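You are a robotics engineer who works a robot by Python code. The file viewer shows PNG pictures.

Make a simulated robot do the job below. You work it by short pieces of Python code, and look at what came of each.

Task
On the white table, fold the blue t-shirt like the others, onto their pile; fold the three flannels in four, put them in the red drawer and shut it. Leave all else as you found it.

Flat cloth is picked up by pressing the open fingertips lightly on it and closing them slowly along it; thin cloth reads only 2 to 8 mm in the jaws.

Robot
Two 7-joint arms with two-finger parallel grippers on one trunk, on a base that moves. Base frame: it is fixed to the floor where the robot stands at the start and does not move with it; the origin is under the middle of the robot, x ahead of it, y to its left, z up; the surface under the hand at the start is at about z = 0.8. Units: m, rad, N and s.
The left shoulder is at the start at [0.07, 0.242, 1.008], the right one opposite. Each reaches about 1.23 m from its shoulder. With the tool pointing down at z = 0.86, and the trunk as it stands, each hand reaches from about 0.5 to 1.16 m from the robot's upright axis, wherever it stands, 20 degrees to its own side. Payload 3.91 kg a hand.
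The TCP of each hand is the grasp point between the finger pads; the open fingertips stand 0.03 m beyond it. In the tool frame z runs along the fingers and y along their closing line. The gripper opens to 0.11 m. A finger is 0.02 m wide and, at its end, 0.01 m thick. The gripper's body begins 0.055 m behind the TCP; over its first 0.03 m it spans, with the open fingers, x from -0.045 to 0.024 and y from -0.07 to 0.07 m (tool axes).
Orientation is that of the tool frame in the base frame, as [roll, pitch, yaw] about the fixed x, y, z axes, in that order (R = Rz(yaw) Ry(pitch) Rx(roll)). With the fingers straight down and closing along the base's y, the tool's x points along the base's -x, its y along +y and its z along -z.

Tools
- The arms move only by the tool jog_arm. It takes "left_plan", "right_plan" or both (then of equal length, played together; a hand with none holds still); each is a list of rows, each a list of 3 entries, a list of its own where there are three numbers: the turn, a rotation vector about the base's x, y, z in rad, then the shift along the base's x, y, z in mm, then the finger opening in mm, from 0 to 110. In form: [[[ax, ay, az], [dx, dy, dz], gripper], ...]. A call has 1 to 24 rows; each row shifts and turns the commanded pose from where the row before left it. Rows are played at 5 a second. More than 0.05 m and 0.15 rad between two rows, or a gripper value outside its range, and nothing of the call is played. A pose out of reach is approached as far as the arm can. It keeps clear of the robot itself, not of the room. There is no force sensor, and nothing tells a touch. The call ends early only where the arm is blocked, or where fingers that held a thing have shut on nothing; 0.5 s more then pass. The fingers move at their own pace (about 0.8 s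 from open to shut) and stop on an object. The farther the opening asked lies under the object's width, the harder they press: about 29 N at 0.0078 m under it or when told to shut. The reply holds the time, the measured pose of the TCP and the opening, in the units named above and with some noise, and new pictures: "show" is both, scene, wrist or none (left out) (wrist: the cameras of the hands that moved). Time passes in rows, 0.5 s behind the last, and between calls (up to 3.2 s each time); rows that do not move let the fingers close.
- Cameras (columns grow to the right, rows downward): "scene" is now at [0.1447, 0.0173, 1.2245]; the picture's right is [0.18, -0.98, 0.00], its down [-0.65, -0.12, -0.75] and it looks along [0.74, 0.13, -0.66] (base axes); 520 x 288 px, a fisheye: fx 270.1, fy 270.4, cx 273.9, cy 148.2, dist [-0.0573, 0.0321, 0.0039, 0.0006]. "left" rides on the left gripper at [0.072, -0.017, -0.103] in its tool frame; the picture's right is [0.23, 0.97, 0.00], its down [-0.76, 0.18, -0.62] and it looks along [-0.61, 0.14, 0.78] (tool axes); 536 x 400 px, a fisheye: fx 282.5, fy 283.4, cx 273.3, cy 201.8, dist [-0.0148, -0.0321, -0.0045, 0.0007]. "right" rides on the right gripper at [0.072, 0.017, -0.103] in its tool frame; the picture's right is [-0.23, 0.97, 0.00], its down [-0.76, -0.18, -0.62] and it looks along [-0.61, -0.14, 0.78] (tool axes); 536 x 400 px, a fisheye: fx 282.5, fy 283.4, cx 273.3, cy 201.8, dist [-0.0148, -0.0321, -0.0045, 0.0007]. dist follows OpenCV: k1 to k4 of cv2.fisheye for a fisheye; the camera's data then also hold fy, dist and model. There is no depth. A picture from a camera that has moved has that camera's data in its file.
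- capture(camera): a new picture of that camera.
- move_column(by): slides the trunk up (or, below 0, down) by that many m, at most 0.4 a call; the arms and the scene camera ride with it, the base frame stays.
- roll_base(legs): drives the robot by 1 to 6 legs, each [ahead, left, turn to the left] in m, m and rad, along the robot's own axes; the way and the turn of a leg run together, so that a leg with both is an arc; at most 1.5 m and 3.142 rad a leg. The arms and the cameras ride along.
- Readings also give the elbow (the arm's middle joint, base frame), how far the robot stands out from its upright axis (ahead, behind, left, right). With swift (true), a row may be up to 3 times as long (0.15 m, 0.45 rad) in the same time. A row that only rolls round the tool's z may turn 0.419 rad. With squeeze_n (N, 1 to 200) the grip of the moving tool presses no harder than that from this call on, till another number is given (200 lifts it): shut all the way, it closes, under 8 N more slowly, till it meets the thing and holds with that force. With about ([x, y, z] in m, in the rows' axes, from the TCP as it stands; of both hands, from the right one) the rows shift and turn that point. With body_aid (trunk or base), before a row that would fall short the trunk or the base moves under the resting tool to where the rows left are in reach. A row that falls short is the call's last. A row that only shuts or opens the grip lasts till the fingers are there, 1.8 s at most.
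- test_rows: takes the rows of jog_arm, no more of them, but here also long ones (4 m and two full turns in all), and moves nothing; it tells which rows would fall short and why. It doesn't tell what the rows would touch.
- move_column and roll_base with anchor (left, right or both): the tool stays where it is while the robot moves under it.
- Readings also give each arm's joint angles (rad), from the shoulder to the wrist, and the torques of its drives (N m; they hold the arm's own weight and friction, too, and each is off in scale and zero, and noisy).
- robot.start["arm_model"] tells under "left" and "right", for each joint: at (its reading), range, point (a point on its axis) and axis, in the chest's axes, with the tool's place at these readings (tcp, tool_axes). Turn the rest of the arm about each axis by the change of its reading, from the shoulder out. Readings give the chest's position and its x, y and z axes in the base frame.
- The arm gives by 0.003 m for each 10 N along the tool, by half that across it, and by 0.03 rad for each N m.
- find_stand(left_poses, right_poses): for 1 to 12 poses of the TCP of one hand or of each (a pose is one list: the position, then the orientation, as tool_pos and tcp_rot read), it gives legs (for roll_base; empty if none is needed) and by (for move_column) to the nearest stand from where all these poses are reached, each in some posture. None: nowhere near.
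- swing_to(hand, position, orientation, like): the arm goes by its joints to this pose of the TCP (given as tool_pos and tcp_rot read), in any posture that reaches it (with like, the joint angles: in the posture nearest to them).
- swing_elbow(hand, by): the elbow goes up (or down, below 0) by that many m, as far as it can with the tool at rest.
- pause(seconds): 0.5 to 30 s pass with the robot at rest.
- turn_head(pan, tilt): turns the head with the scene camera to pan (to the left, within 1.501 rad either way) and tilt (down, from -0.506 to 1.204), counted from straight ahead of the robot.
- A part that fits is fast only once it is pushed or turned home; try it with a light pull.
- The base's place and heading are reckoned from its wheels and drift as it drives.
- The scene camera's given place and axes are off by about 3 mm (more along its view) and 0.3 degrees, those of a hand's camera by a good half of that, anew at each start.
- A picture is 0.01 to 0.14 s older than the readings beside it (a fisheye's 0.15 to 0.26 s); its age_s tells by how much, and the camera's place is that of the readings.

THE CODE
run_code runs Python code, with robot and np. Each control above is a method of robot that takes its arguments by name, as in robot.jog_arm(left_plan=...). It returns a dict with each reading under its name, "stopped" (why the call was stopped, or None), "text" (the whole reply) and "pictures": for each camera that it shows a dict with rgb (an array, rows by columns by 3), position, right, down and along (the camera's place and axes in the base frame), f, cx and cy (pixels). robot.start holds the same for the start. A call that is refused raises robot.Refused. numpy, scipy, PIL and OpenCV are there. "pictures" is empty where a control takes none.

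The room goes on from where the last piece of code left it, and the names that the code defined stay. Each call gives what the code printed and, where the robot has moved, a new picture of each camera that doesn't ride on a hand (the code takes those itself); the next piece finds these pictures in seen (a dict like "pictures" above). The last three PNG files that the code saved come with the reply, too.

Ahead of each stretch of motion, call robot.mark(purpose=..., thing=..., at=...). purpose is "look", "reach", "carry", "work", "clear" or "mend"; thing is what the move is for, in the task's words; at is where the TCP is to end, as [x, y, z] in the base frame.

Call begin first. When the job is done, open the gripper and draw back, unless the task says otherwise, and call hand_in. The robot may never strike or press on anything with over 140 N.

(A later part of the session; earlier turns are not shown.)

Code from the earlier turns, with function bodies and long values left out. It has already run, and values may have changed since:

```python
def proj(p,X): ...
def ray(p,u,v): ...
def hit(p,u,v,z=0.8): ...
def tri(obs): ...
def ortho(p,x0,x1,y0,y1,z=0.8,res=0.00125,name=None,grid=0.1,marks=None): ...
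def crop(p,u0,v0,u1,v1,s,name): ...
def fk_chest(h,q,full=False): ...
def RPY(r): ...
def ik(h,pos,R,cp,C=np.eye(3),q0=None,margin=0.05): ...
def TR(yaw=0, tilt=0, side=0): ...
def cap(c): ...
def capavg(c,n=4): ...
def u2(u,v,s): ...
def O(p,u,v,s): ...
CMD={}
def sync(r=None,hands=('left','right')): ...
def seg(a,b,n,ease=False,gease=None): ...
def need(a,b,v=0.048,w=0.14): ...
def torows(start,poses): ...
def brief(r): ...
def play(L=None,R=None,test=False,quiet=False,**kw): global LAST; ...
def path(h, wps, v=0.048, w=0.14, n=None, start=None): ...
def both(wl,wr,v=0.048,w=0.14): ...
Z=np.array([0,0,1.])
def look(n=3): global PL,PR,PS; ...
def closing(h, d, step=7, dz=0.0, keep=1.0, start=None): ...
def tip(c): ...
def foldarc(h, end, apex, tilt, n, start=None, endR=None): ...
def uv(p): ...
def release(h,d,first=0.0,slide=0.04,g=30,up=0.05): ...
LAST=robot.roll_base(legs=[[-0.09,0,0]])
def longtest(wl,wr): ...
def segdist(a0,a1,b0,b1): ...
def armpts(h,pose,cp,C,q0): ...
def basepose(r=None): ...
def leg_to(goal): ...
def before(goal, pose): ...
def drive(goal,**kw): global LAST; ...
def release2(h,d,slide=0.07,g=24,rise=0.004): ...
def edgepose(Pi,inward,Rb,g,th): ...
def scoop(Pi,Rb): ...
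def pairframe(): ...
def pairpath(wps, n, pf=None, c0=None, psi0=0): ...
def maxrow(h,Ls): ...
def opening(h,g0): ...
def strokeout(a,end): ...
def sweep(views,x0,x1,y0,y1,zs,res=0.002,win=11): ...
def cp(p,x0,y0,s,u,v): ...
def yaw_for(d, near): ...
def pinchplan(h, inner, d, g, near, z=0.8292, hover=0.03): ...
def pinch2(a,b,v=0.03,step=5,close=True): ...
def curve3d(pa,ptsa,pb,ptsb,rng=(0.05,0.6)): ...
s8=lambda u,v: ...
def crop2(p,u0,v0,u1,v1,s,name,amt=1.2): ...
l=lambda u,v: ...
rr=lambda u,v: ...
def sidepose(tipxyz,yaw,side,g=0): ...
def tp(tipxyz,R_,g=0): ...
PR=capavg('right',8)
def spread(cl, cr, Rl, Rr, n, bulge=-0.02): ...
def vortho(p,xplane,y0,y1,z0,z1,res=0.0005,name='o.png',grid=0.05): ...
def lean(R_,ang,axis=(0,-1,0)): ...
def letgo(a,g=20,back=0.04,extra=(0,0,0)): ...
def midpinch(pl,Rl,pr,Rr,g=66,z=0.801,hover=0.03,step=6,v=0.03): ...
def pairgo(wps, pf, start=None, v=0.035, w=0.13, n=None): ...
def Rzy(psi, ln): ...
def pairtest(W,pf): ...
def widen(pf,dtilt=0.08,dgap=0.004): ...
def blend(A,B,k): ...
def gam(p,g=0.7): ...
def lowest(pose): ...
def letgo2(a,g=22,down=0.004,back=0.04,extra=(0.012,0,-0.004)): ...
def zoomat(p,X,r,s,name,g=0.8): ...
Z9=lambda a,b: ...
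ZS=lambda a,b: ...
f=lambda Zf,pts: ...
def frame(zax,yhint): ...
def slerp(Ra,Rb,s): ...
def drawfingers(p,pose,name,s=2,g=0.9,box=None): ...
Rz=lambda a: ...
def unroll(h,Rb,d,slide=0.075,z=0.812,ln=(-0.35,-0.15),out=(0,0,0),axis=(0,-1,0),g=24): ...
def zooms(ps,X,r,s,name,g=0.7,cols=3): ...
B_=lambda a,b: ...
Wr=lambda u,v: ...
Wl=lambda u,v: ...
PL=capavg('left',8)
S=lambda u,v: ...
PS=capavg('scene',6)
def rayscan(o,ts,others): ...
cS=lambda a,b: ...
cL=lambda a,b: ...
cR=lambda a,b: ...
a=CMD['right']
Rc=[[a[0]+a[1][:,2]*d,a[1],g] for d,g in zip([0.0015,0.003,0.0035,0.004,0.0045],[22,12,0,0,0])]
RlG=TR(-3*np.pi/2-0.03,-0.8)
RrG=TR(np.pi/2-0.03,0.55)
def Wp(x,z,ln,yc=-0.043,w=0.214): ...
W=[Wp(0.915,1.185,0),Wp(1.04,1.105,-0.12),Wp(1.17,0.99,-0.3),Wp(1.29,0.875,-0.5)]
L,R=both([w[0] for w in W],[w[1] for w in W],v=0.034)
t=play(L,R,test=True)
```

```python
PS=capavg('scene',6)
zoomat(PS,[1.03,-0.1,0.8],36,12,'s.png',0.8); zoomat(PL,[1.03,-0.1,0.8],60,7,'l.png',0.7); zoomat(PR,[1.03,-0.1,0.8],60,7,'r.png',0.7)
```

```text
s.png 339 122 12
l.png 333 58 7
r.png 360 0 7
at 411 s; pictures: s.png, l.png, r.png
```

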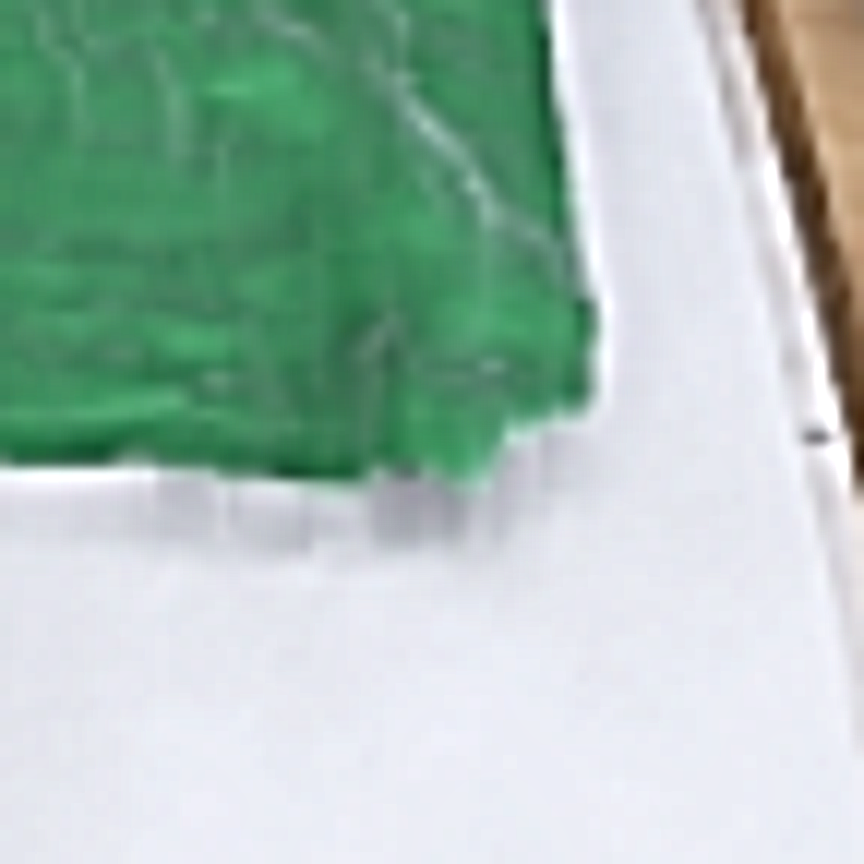

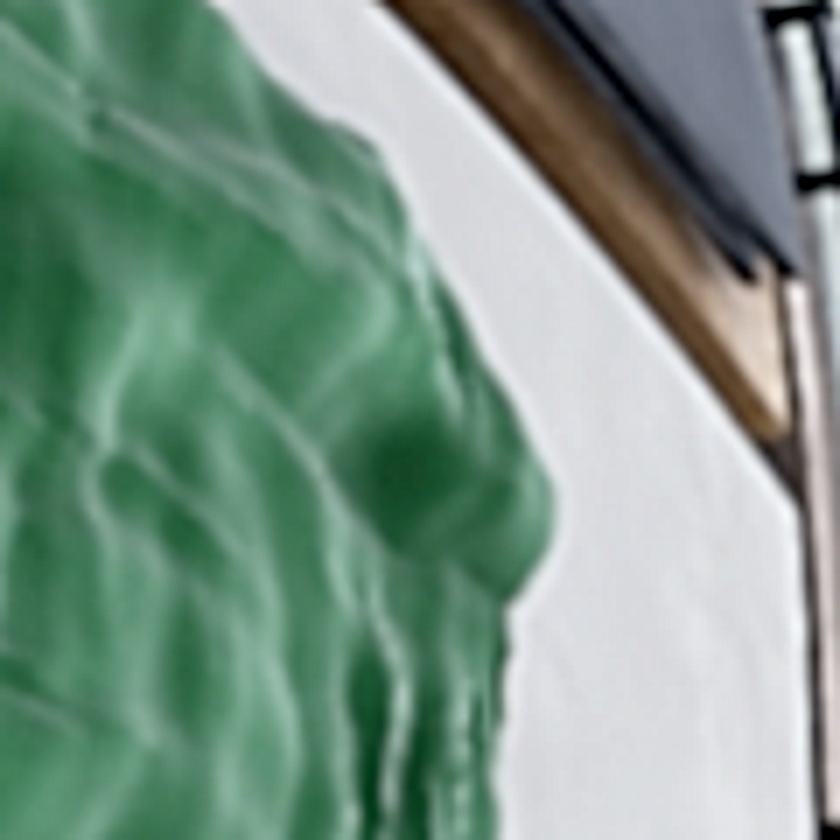

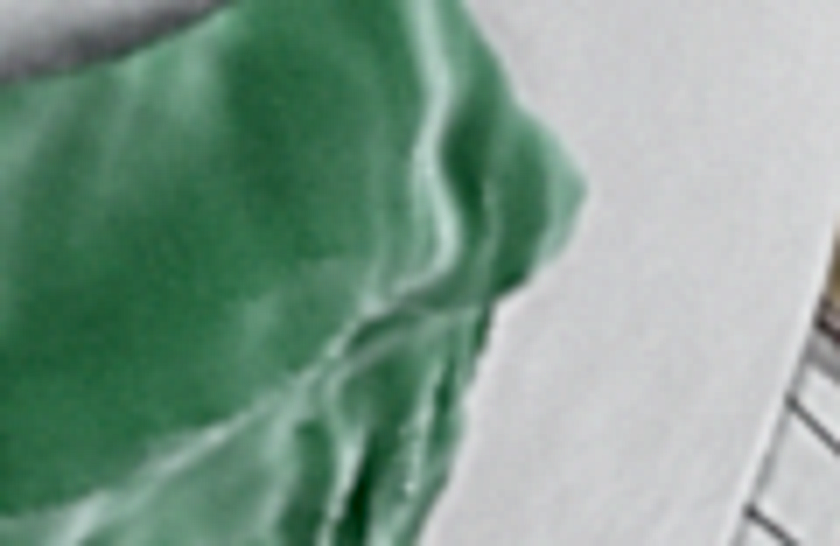

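```python
W=[Wp(1.35,0.865,-0.25,yc=-0.03),Wp(1.405,0.862,-0.05,yc=0.015)]
L,R=both([w[0] for w in W],[w[1] for w in W],v=0.028)
print(len(L),maxrow('left',L),maxrow('right',R),lowest(L[-1]),lowest(R[-1]))
t=play(L,R,test=True)
if 'every row' in t['text']:
    robot.mark(purpose='work',thing='green flannel: drag its tucked corner out',at=list(map(float,R[-1][0])))
    play(L,R)
    look(3)
    ortho(PS,0.85,1.55,-0.3,0.4,res=0.0007,name='s.png',grid=0.05)
```

```text
6 (np.float64(22.5), np.float64(0.093)) (np.float64(21.9), np.float64(0.094)) (np.float64(0.8853), np.float64(0.8543)) (np.float64(0.9184), np.float64(0.8563))
every row is in reach
left [1.4116, 0.1301, 0.8795] err mm [ 1.4  0.4 -3.3] rad [-0.001  0.008 -0.006] grip 0.0018 q [1.272, 0.07, -1.491, 0.45, -0.92, 1.155, -1.449] tau [57.64, -0.25, 9.87, 3.43, 1.27, -0.21, 0.02] elb [0.956, 0.435, 1.152]
right [1.401, -0.122, 0.8878] err mm [-1.3 -0.6  0.2] rad [0.003 0.007 0.009] grip 0.0018 q [1.265, 0.408, -1.337, 0.553, 1.888, -1.391, -1.541] tau [66.07, 3.55, 9.76, 4.96, 0.67, -0.33, -0.25] elb [0.903, -0.231, 1.163]
t 412.4 stopped None chest [0.376, 0.2094, 1.3074]
at 413 s; pictures: scene, l.png, r.png, s.png
```

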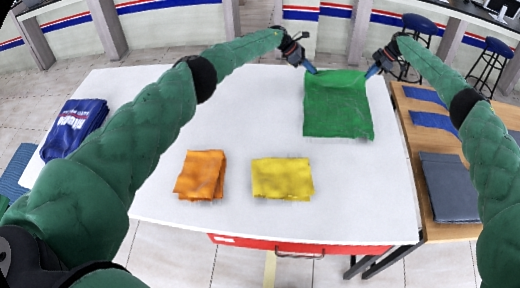

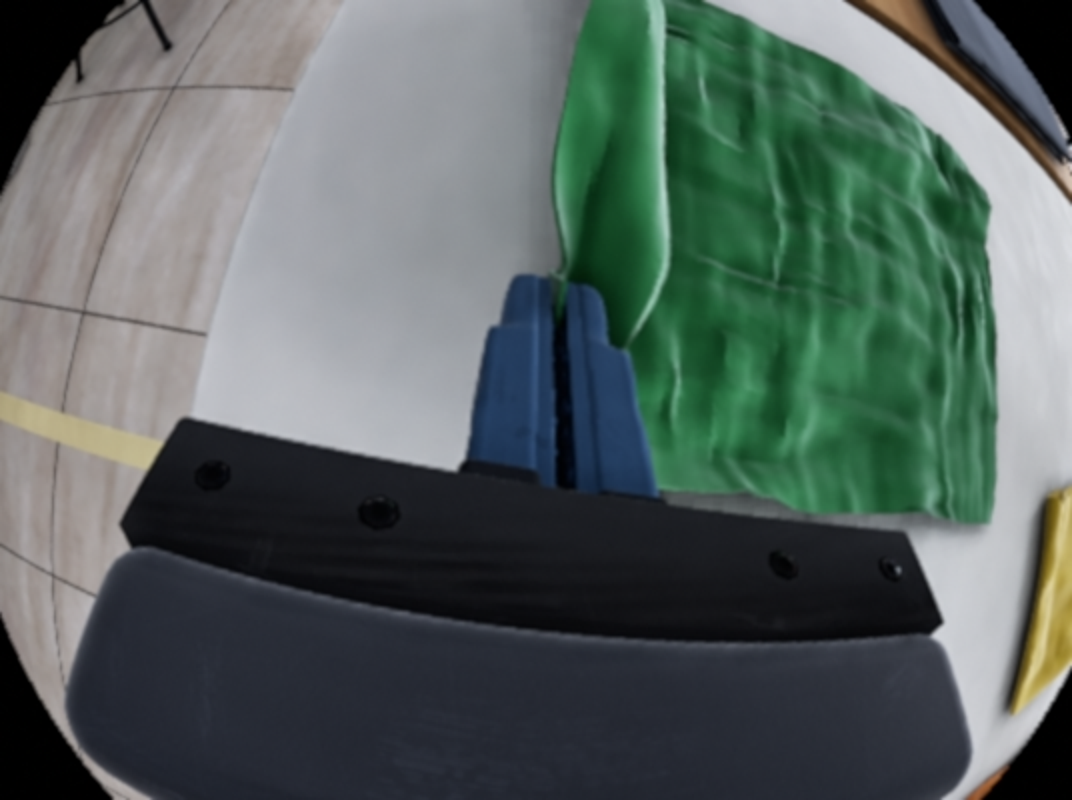

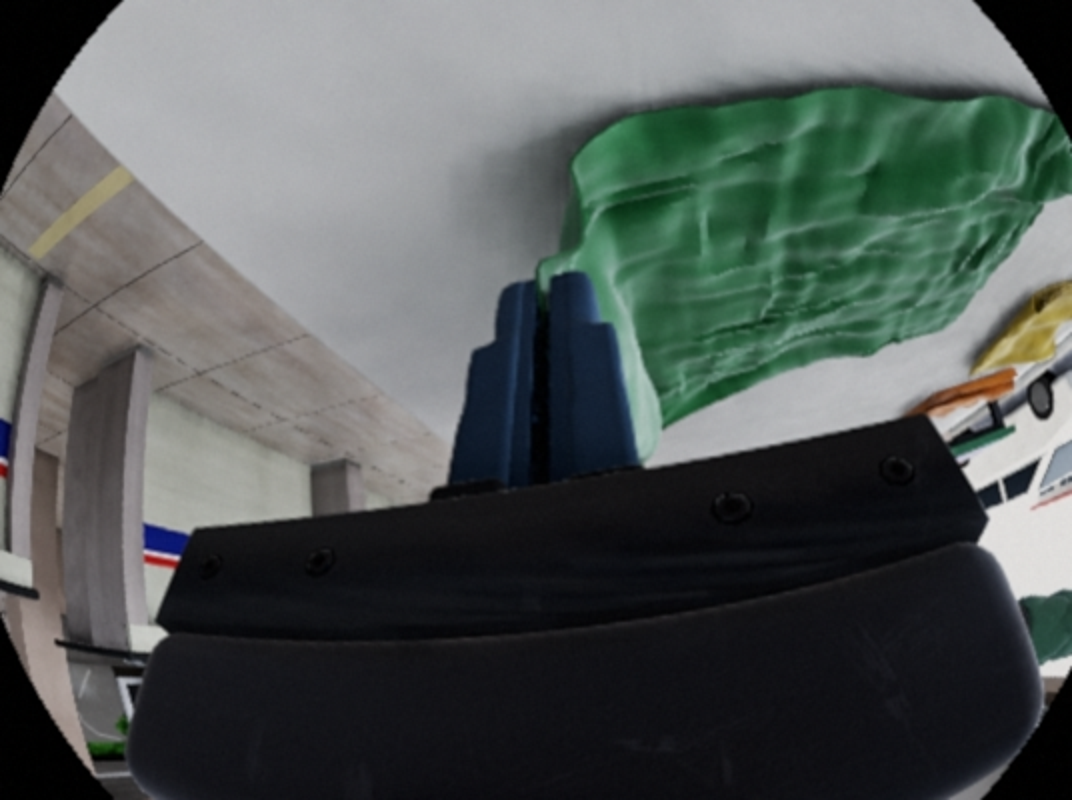

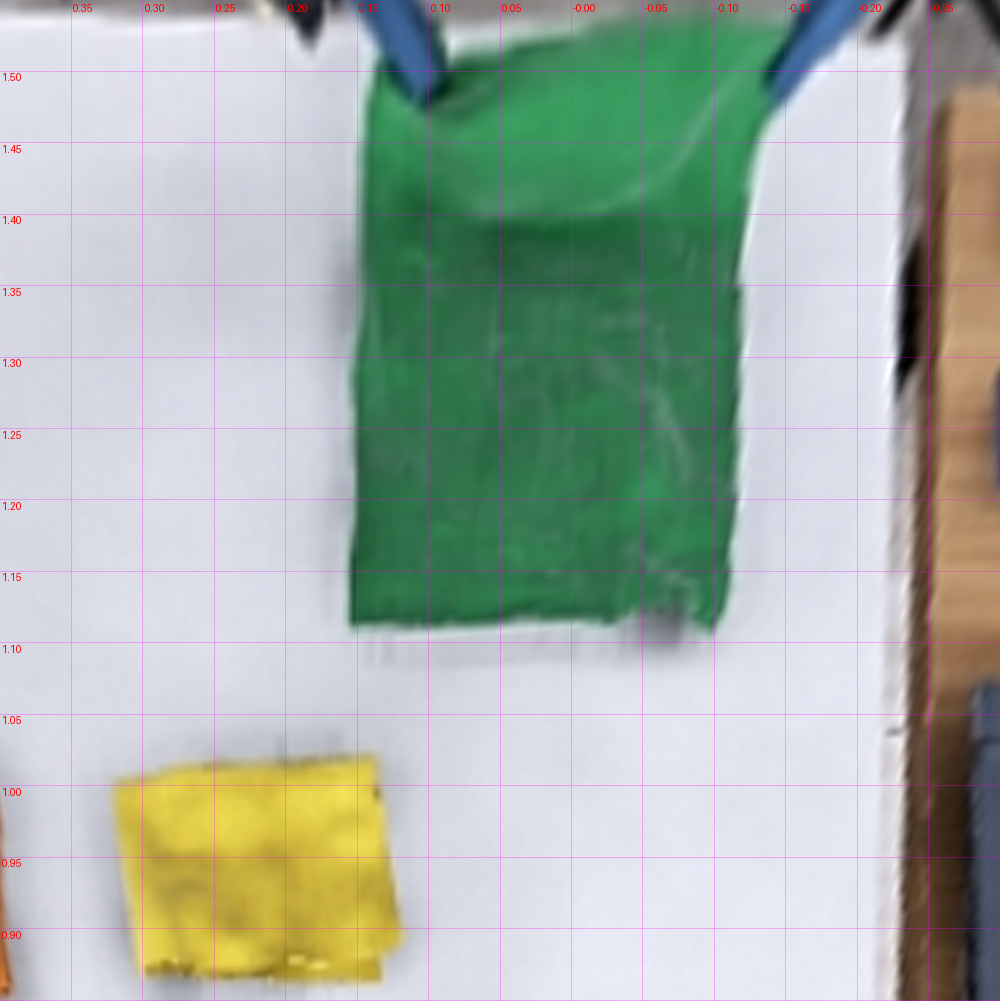

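```python
n=12
L=foldarc('left',[1.135,0.119,0.826],0.088,0.62,n,endR=TR(-3*np.pi/2-0.02,-0.5))
R=foldarc('right',[1.133,-0.094,0.826],0.088,0.62,n,endR=TR(np.pi/2-0.02,0.45))
print(maxrow('left',L),maxrow('right',R),lowest(L[-1]),lowest(R[-1]))
for p in L: print(tip(p).round(3))
t=play(L,R,test=True)
if 'every row' in t['text']:
    robot.mark(purpose='work',thing='green flannel: first fold',at=list(map(float,R[-1][0])))
    play(L,R)
    look(3)
    ortho(PS,0.95,1.45,-0.22,0.28,res=0.0005,name='s.png',grid=0.05)
```

```text
(np.float64(38.5), np.float64(0.07)) (np.float64(38.0), np.float64(0.065)) (np.float64(0.8276), np.float64(0.8162)) (np.float64(0.8399), np.float64(0.8168))
[1.401 0.109 0.878]
[1.387 0.109 0.894]
[1.367 0.11  0.91 ]
[1.34  0.111 0.923]
[1.307 0.112 0.931]
[1.272 0.114 0.932]
[1.236 0.115 0.922]
[1.204 0.116 0.905]
[1.177 0.117 0.885]
[1.157 0.118 0.864]
[1.143 0.119 0.844]
[1.135 0.119 0.826]
every row is in reach
left [1.1192, 0.1331, 0.8448] err mm [-0.9 -0.9 -2.5] rad [ 0.002  0.001 -0.002] grip 0.0018 q [1.311, 0.538, -1.876, 1.82, -2.653, 0.672, 0.119] tau [42.62, 3.96, 18.07, 4.96, 0.12, -0.47, 0.09] elb [0.909, 0.683, 1.172]
right [1.1158, -0.1081, 0.8478] err mm [-1.2 -1.7 -0.4] rad [-0.002  0.008  0.005] grip 0.0018 q [1.014, 1.075, -1.477, 1.864, 1.014, -0.546, -0.787] tau [37.64, 16.19, 16.63, 8.31, 0.03, 0.21, -0.28] elb [0.652, -0.499, 1.157]
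t 416.1 stopped None chest [0.371, 0.2093, 1.3062]
at 416 s; pictures: scene, l.png, r.png, s.png
```

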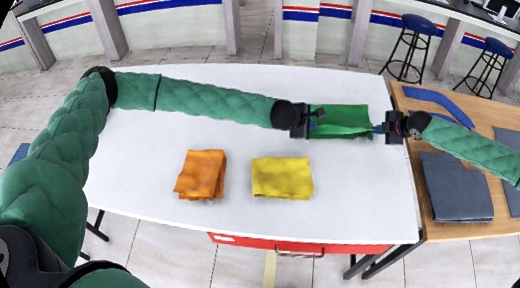

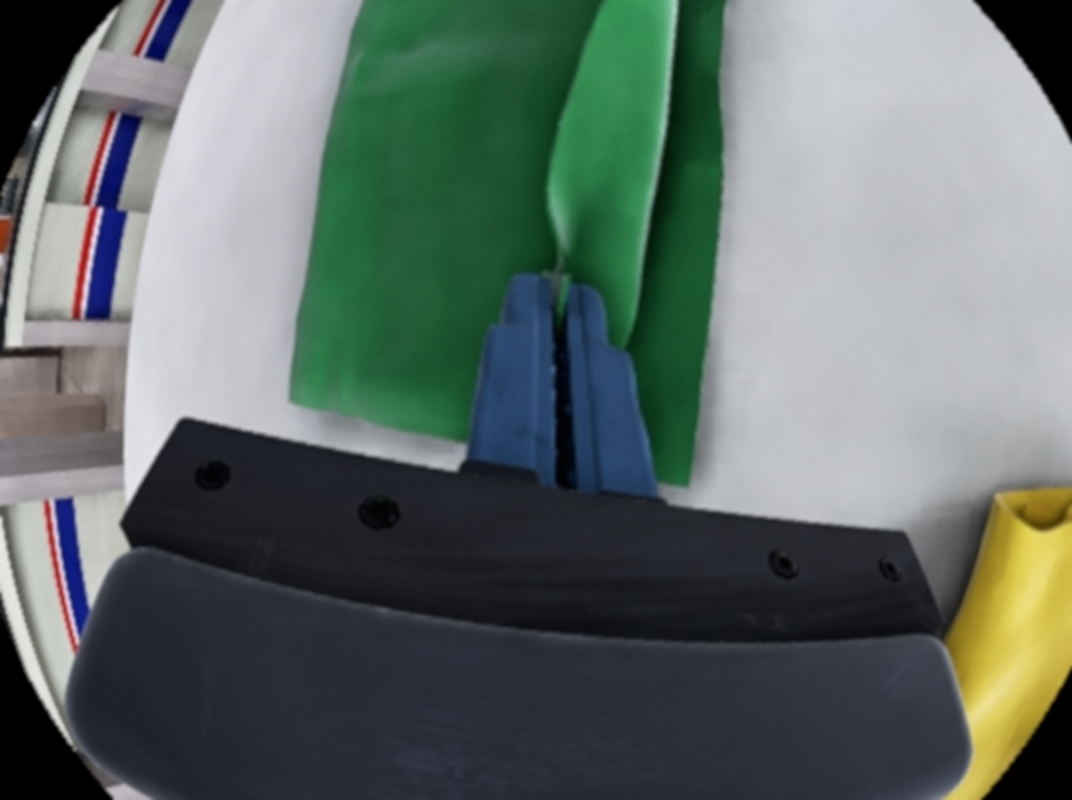

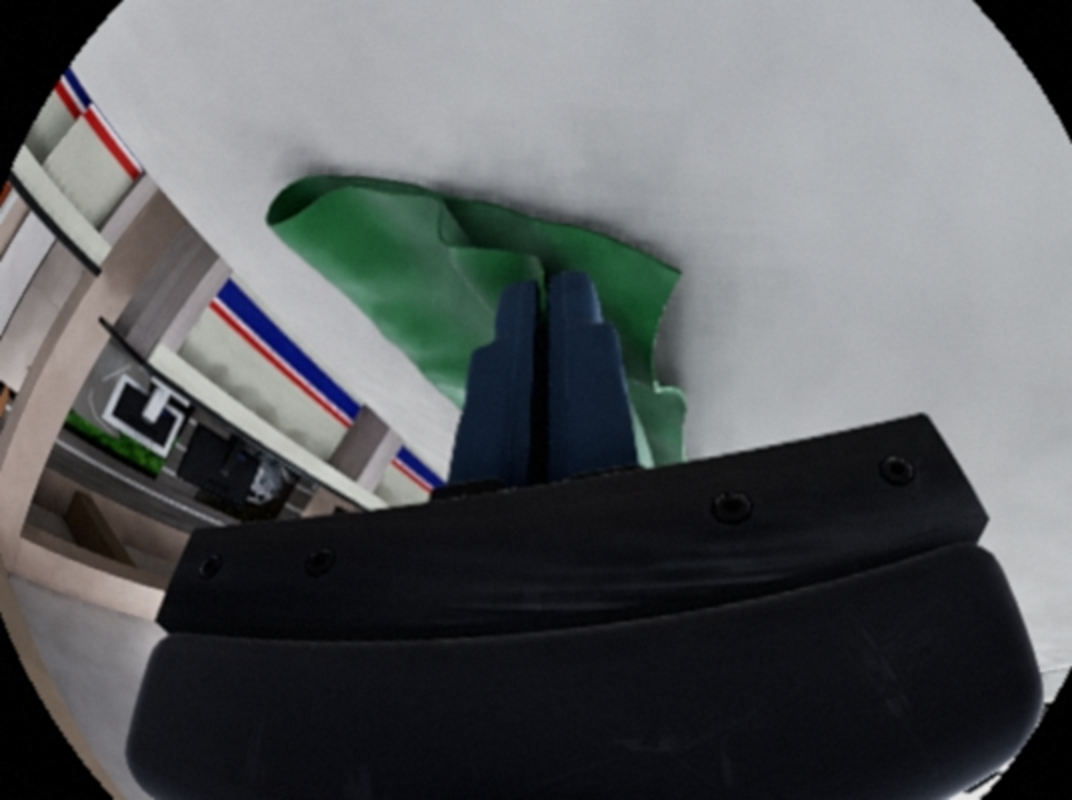

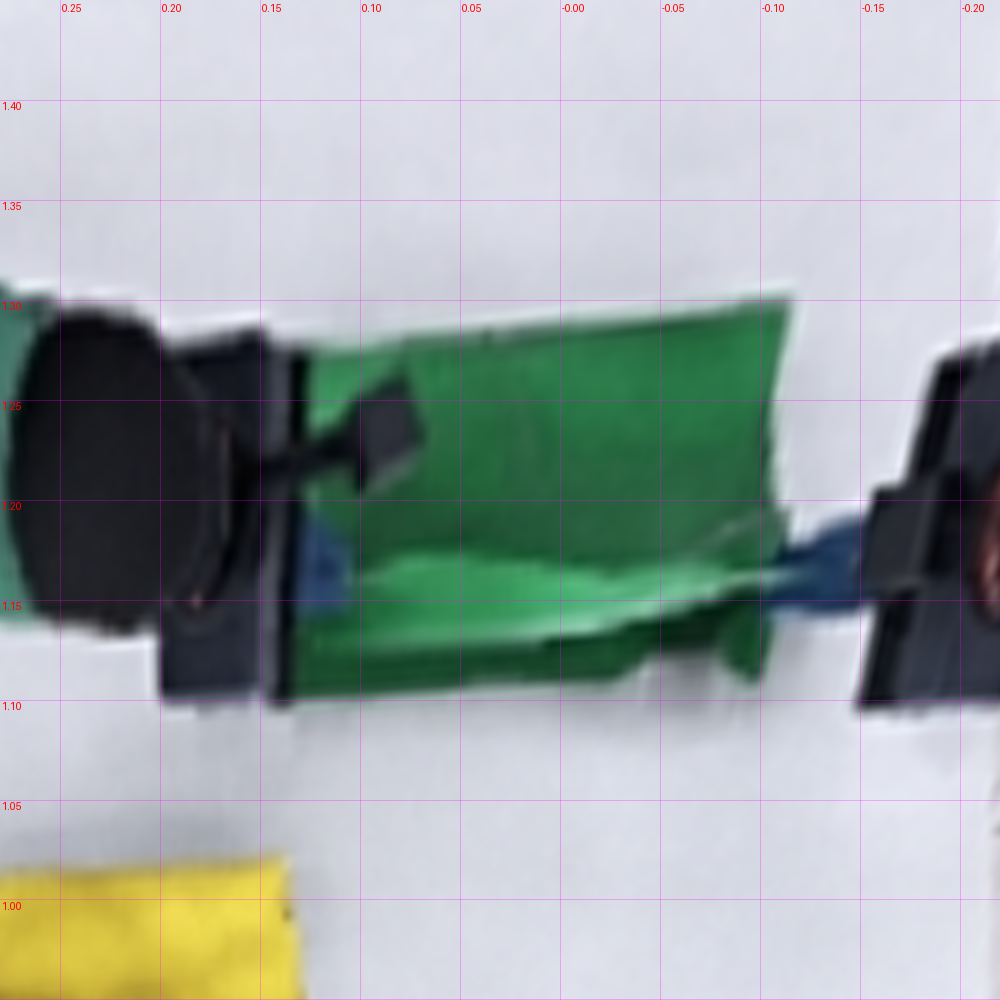

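```python
L=path('left',[tp([1.101,0.121,0.831],CMD['left'][1],0)],n=4)
R=path('right',[tp([1.114,-0.096,0.826],CMD['right'][1],0)],n=4)
robot.mark(purpose='work',thing='green flannel: first fold',at=list(map(float,R[-1][0])))
play(L,R)
look(3)
ortho(PS,0.95,1.45,-0.22,0.28,res=0.0005,name='s.png',grid=0.05)
```

```text
left [1.0865, 0.1354, 0.8502] err mm [ 0.4 -0.6 -2.1] rad [ 0.002  0.    -0.001] grip 0.0018 q [1.292, 0.562, -1.866, 1.895, -2.698, 0.726, 0.15] tau [41.54, 3.96, 17.14, 5.75, 0.26, -0.51, 0.04] elb [0.901, 0.694, 1.166]
right [1.0967, -0.1096, 0.8477] err mm [-1.3 -1.2 -0.5] rad [-0.002  0.008  0.006] grip 0.0018 q [0.993, 1.101, -1.471, 1.902, 0.979, -0.545, -0.757] tau [38.42, 18.14, 16.84, 8.48, 0.01, 0.28, -0.2] elb [0.639, -0.505, 1.1589]
t 417.5 stopped None chest [0.3705, 0.2094, 1.307]
at 418 s; pictures: scene, l.png, r.png, s.png
```

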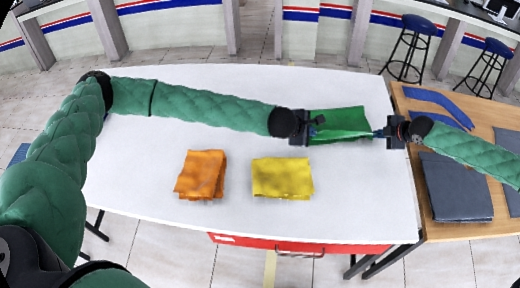

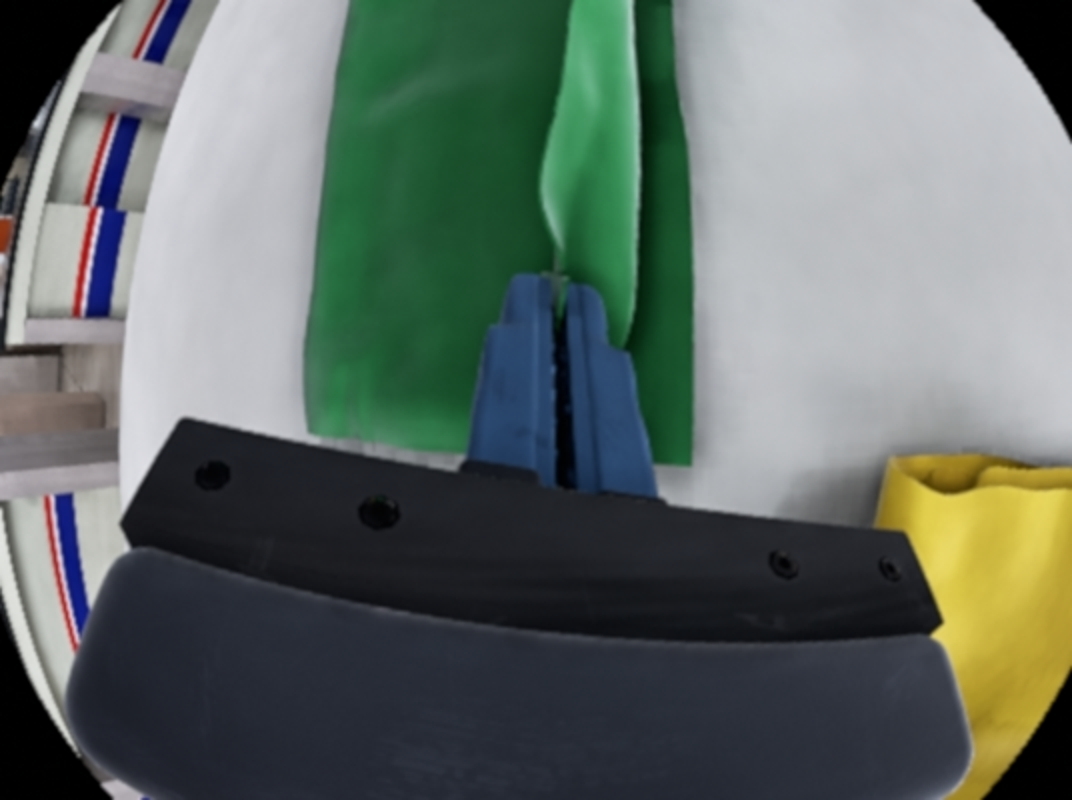

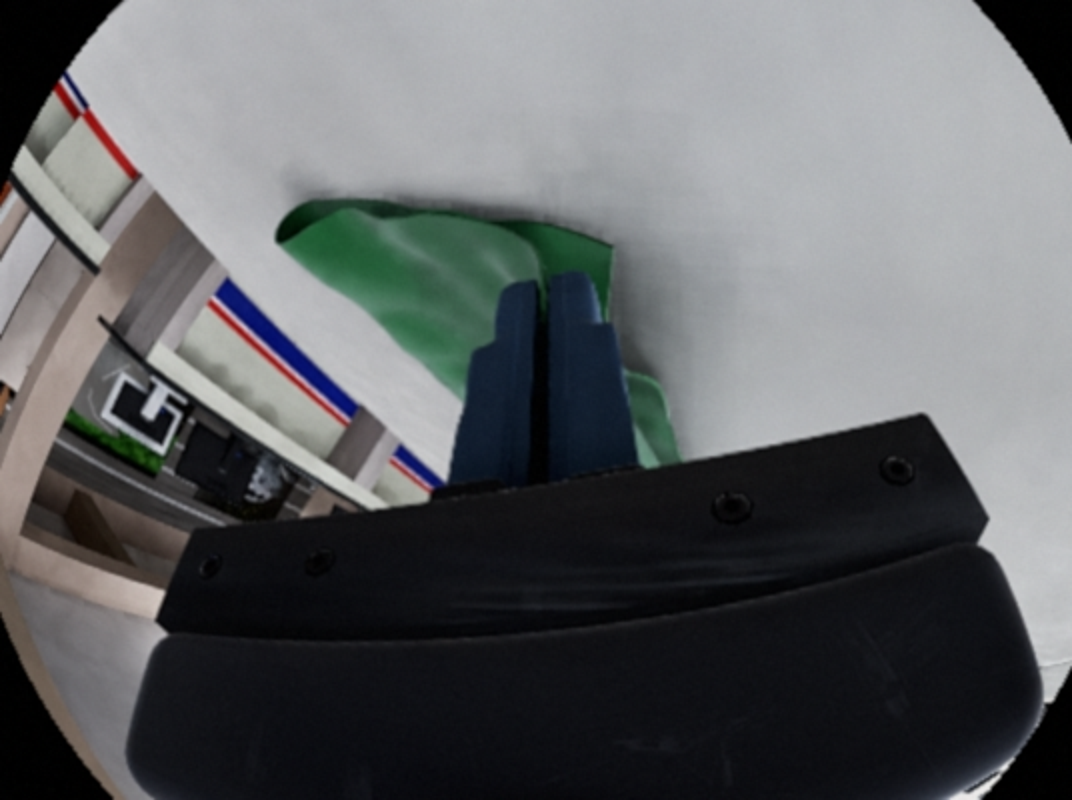

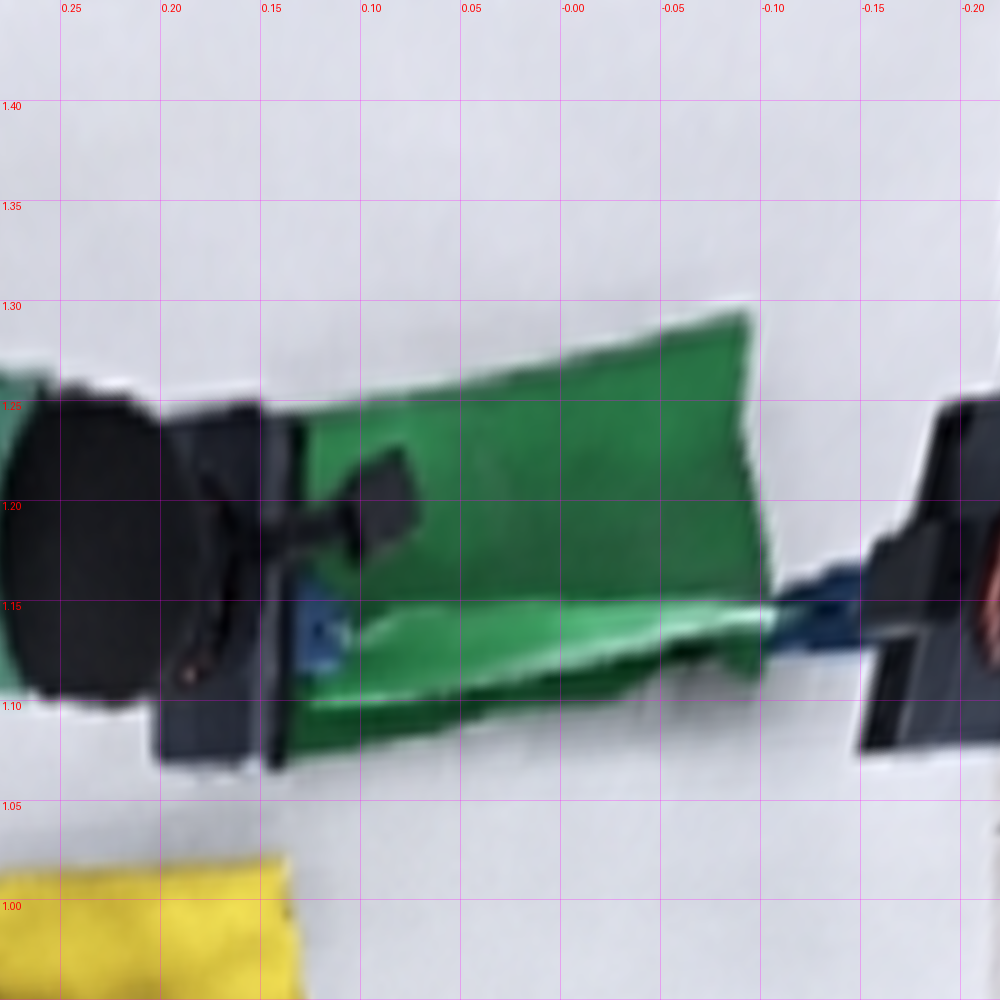

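```python
L=letgo(CMD['left'],g=24,back=0.045,extra=(-0.008,0.008,0)); R=letgo(CMD['right'],g=24,back=0.045,extra=(-0.008,-0.008,0))
wl=[tp([1.14,0.2,0.93],TR(-4.1,-0.1),50)]; wr=[tp([1.04,-0.13,0.93],TR(0.9,0.35),50)]
n=max(len(path('left',wl,start=L[-1])),len(path('right',wr,start=R[-1])))
L+=path('left',wl,start=L[-1],n=n); R+=path('right',wr,start=R[-1],n=n)
print(len(L),maxrow('left',L),maxrow('right',R))
t=play(L,R,test=True)
if 'every row' in t['text']:
    robot.mark(purpose='clear',thing='green flannel',at=list(map(float,R[-1][0])))
    play(L,R)
    look(3)
    ortho(PS,0.95,1.45,-0.22,0.28,res=0.0005,name='s.png',grid=0.05)
```

```text
13 (np.float64(18.8), np.float64(0.128)) (np.float64(18.6), np.float64(0.113))
every row is in reach
left [1.1381, 0.2024, 0.9585] err mm [-0.2 -0.1 -1.4] rad [-0.002  0.006 -0.   ] grip 0.0508 q [1.508, 0.518, -1.775, 1.723, -1.696, 1.246, 0.305] tau [45.59, 1.79, 18.63, 1.49, 0.41, -0.4, -0.01] elb [0.932, 0.672, 1.27]
right [1.0319, -0.14, 0.9578] err mm [-1.7 -1.9 -0.4] rad [0.004 0.001 0.002] grip 0.0508 q [1.138, 1.189, -1.393, 2.049, 1.349, -1.091, -0.084] tau [34.58, 13.25, 16.23, 5.61, 0.27, 0.18, -0.19] elb [0.62, -0.528, 1.215]
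t 421.4 stopped None chest [0.3711, 0.2092, 1.3074]
at 421 s; pictures: scene, l.png, r.png, s.png
```

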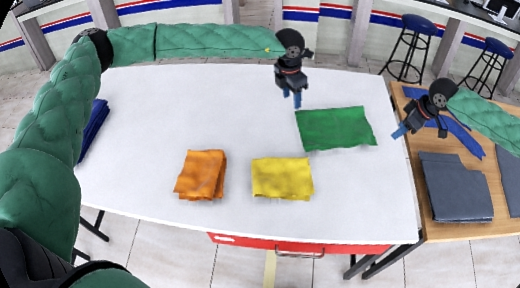

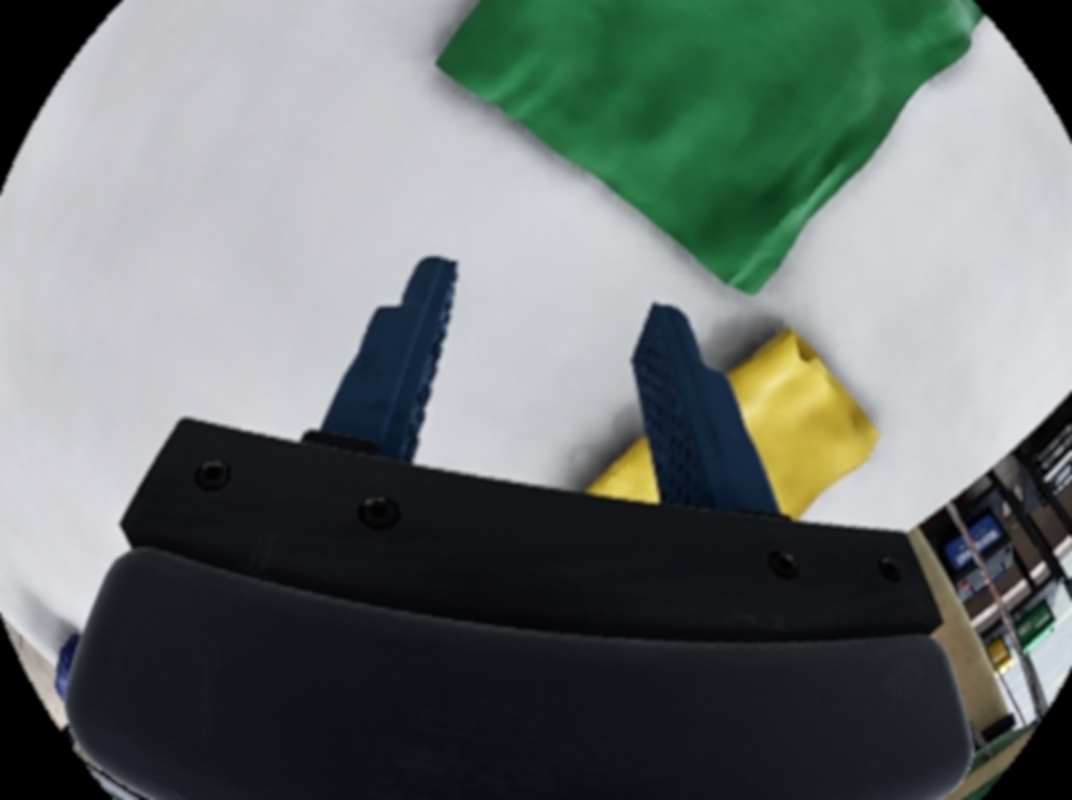

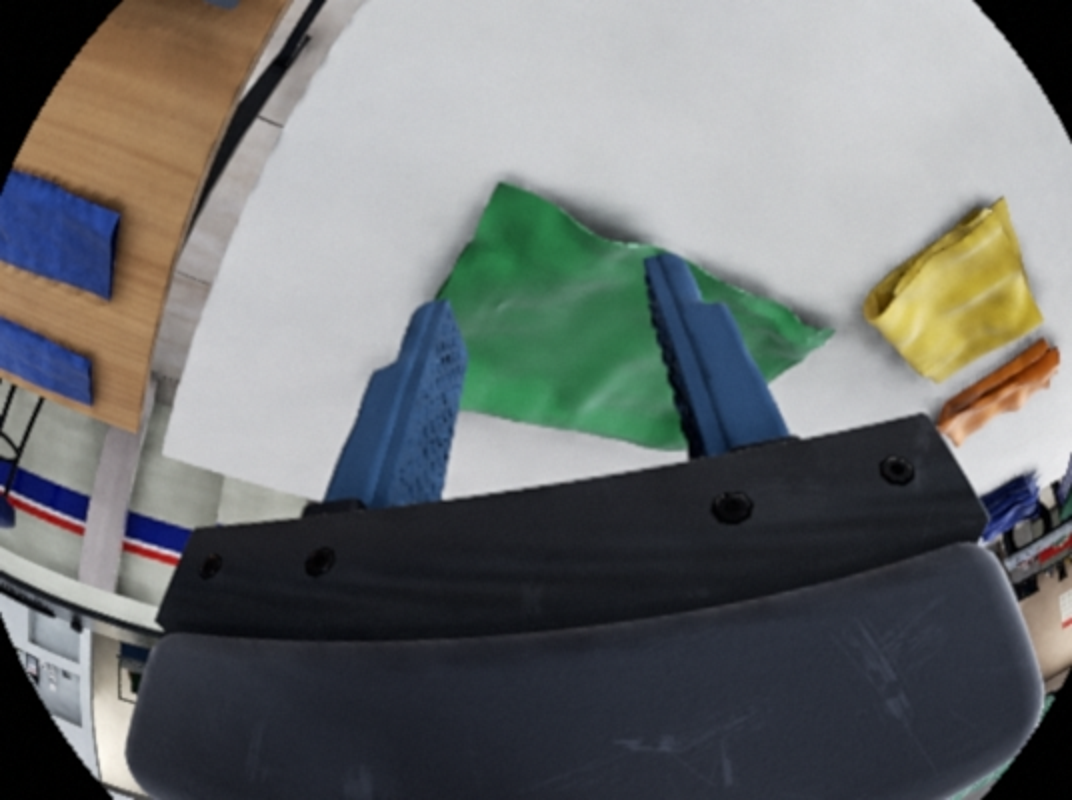

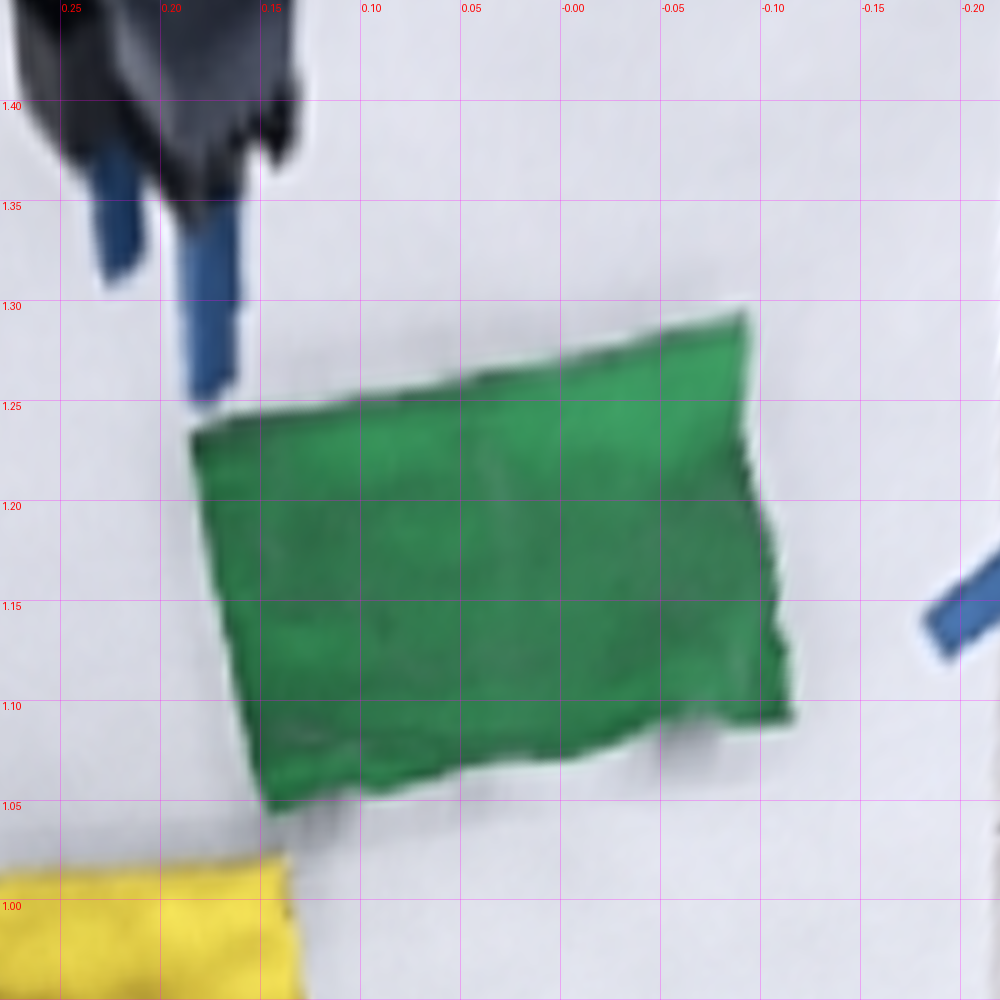

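```python
def oS(px,py,x1=1.45,y1=0.28,res=0.0005):
    X=np.array([x1-py*res,y1-px*res,0.8]); u=proj(PS,X); return (PS,u[0],u[1])
c={}
for nm,obs in [('NL',[O(PL,752,295,2),O(PR,835,333,2),oS(270,815)]),('FL',[O(PL,437,63,2),oS(190,432)]),('NR',[O(PR,500,182,2),oS(793,722)])]:
    X,e=tri(obs); c[nm]=X; print(nm,X.round(4),e)
c['FR']=hit(*oS(748,312),z=0.82); print(c['FR'].round(4))
print('far mid',hit(*oS(470,378),z=0.82).round(4),'near mid',hit(*oS(530,760),z=0.808).round(4))
```

```text
NL [1.0343 0.146  0.8091] [array([0.4, 0.6]), array([-0.8,  0.5]), array([-0. ,  0.3])]
FL [1.2228 0.1852 0.8107] [array([-0.1,  0.1]), array([0., 0.])]
NR [ 1.082  -0.1135  0.8064] [array([-0.3,  1.2]), array([0.1, 0.4])]
[ 1.2715 -0.0854  0.82  ]
far mid [1.2394 0.0497 0.82  ] near mid [1.0635 0.0172 0.808 ]
at 421 s; pictures: none, as the robot has not moved
```

```python
m0=(c['NL']+c['NR'])[:2]/2; m1=(c['FL']+c['FR'])[:2]/2; u_=(m1-m0)/np.linalg.norm(m1-m0); psi=np.arctan2(u_[1],u_[0]); print(m0,m1,psi)
pr=m0+u_*0.05; pl=m1-u_*0.029
RlM=TR(-np.pi+psi,0.15); RrM=TR(psi,0.17)
wl=[tp([pl[0]+0.005,pl[1]+0.02,0.875],TR(-np.pi+psi-0.1,0.15),62),tp([pl[0],pl[1],0.838],RlM,64)]
wr=[tp([pr[0]-0.005,pr[1]-0.02,0.875],TR(psi+0.06,0.17),62),tp([pr[0],pr[1],0.838],RrM,64)]
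L,R=both(wl,wr,v=0.035)
print(len(L),maxrow('left',L),maxrow('right',R),pl,pr)
t=play(L,R,test=True)
cen=np.array([*(pl+pr)/2,0.801])
pfT=(cen,[('left',tp([*pl,0.801],RlM)[0]-cen,RlM,0),('right',tp([*pr,0.801],RrM)[0]-cen,RrM,0)])
turn=np.pi/2-psi-0.03
Wt=[(cen+[0,0,0.037],np.eye(3)),(cen,np.eye(3)),(cen+[0,0,0.15],Rzy(0.2,0)),([1.0,0.0,0.975],Rzy(turn*0.6,0.3)),([0.84,-0.03,0.965],Rzy(turn,0.9)),([0.88,-0.03,0.885],Rzy(turn,0.9)),([0.975,-0.03,0.826],Rzy(turn,0.9))]
pairtest(Wt,pfT)
```

```text
[1.05814544 0.01622327] [1.24714479 0.04992085] 0.17644063865262832
10 (np.float64(24.0), np.float64(0.137)) (np.float64(22.9), np.float64(0.096)) [1.21859503 0.04483058] [1.10736917 0.0249996 ]
every row is in reach
every row is in reach
at 421 s; pictures: scene
```

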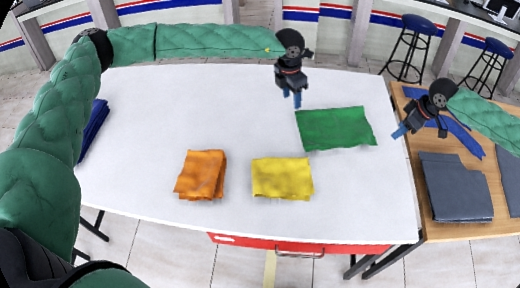

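```python
wl2=wl+[tp([*pl,0.801],RlM,64)]; wr2=wr+[tp([*pr,0.801],RrM,64)]
L,R=both(wl2,wr2,v=0.033)
L=L[:-1]+seg(L[-2],L[-1],2);R=R[:-1]+seg(R[-2],R[-1],2)
Lc=closing('left',[0,0,0],step=6,keep=0,start=L[-1]); Rc=closing('right',[0,0,0],step=6,keep=0,start=R[-1])
for i in range(len(Lc)):
    Lc[i][0]=Lc[i][0]+Z*0.00012*(i%2); Rc[i][0]=Rc[i][0]+Z*0.00012*(i%2)
L=L+[L[-1]]+Lc;R=R+[R[-1]]+Rc
print(len(L),maxrow('left',L),maxrow('right',R))
robot.mark(purpose='reach',thing='middle line of the green flannel',at=list(map(float,R[-1][0])))
play(L,R)
look(2)
zoomat(PS,cen,60,8,'s.png')
```

```text
25 (np.float64(25.3), np.float64(0.13)) (np.float64(22.8), np.float64(0.095))
left [1.2232, 0.0448, 0.8325] err mm [ 0.2 -0.8  1.8] rad [ 0.001 -0.005  0.005] grip 0.0122 q [1.335, 0.084, -1.747, 1.042, -1.548, 1.332, 1.176] tau [45.49, -0.55, 12.37, 2.26, 0.69, -0.44, 0.04] elb [0.963, 0.443, 1.175]
right [1.1014, 0.0228, 0.8333] err mm [-1.  -1.3  2.7] rad [ 0.006 -0.002  0.001] grip 0.0122 q [1.073, 0.754, -1.461, 1.817, 1.023, -1.314, 0.887] tau [41.97, 9.17, 13.86, 6.3, 0.08, -0.15, -0.04] elb [0.779, -0.388, 1.111]
t 427.8 stopped None chest [0.3714, 0.2091, 1.307]
s.png 275 66 8
at 428 s; pictures: scene, l.png, r.png, s.png
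```

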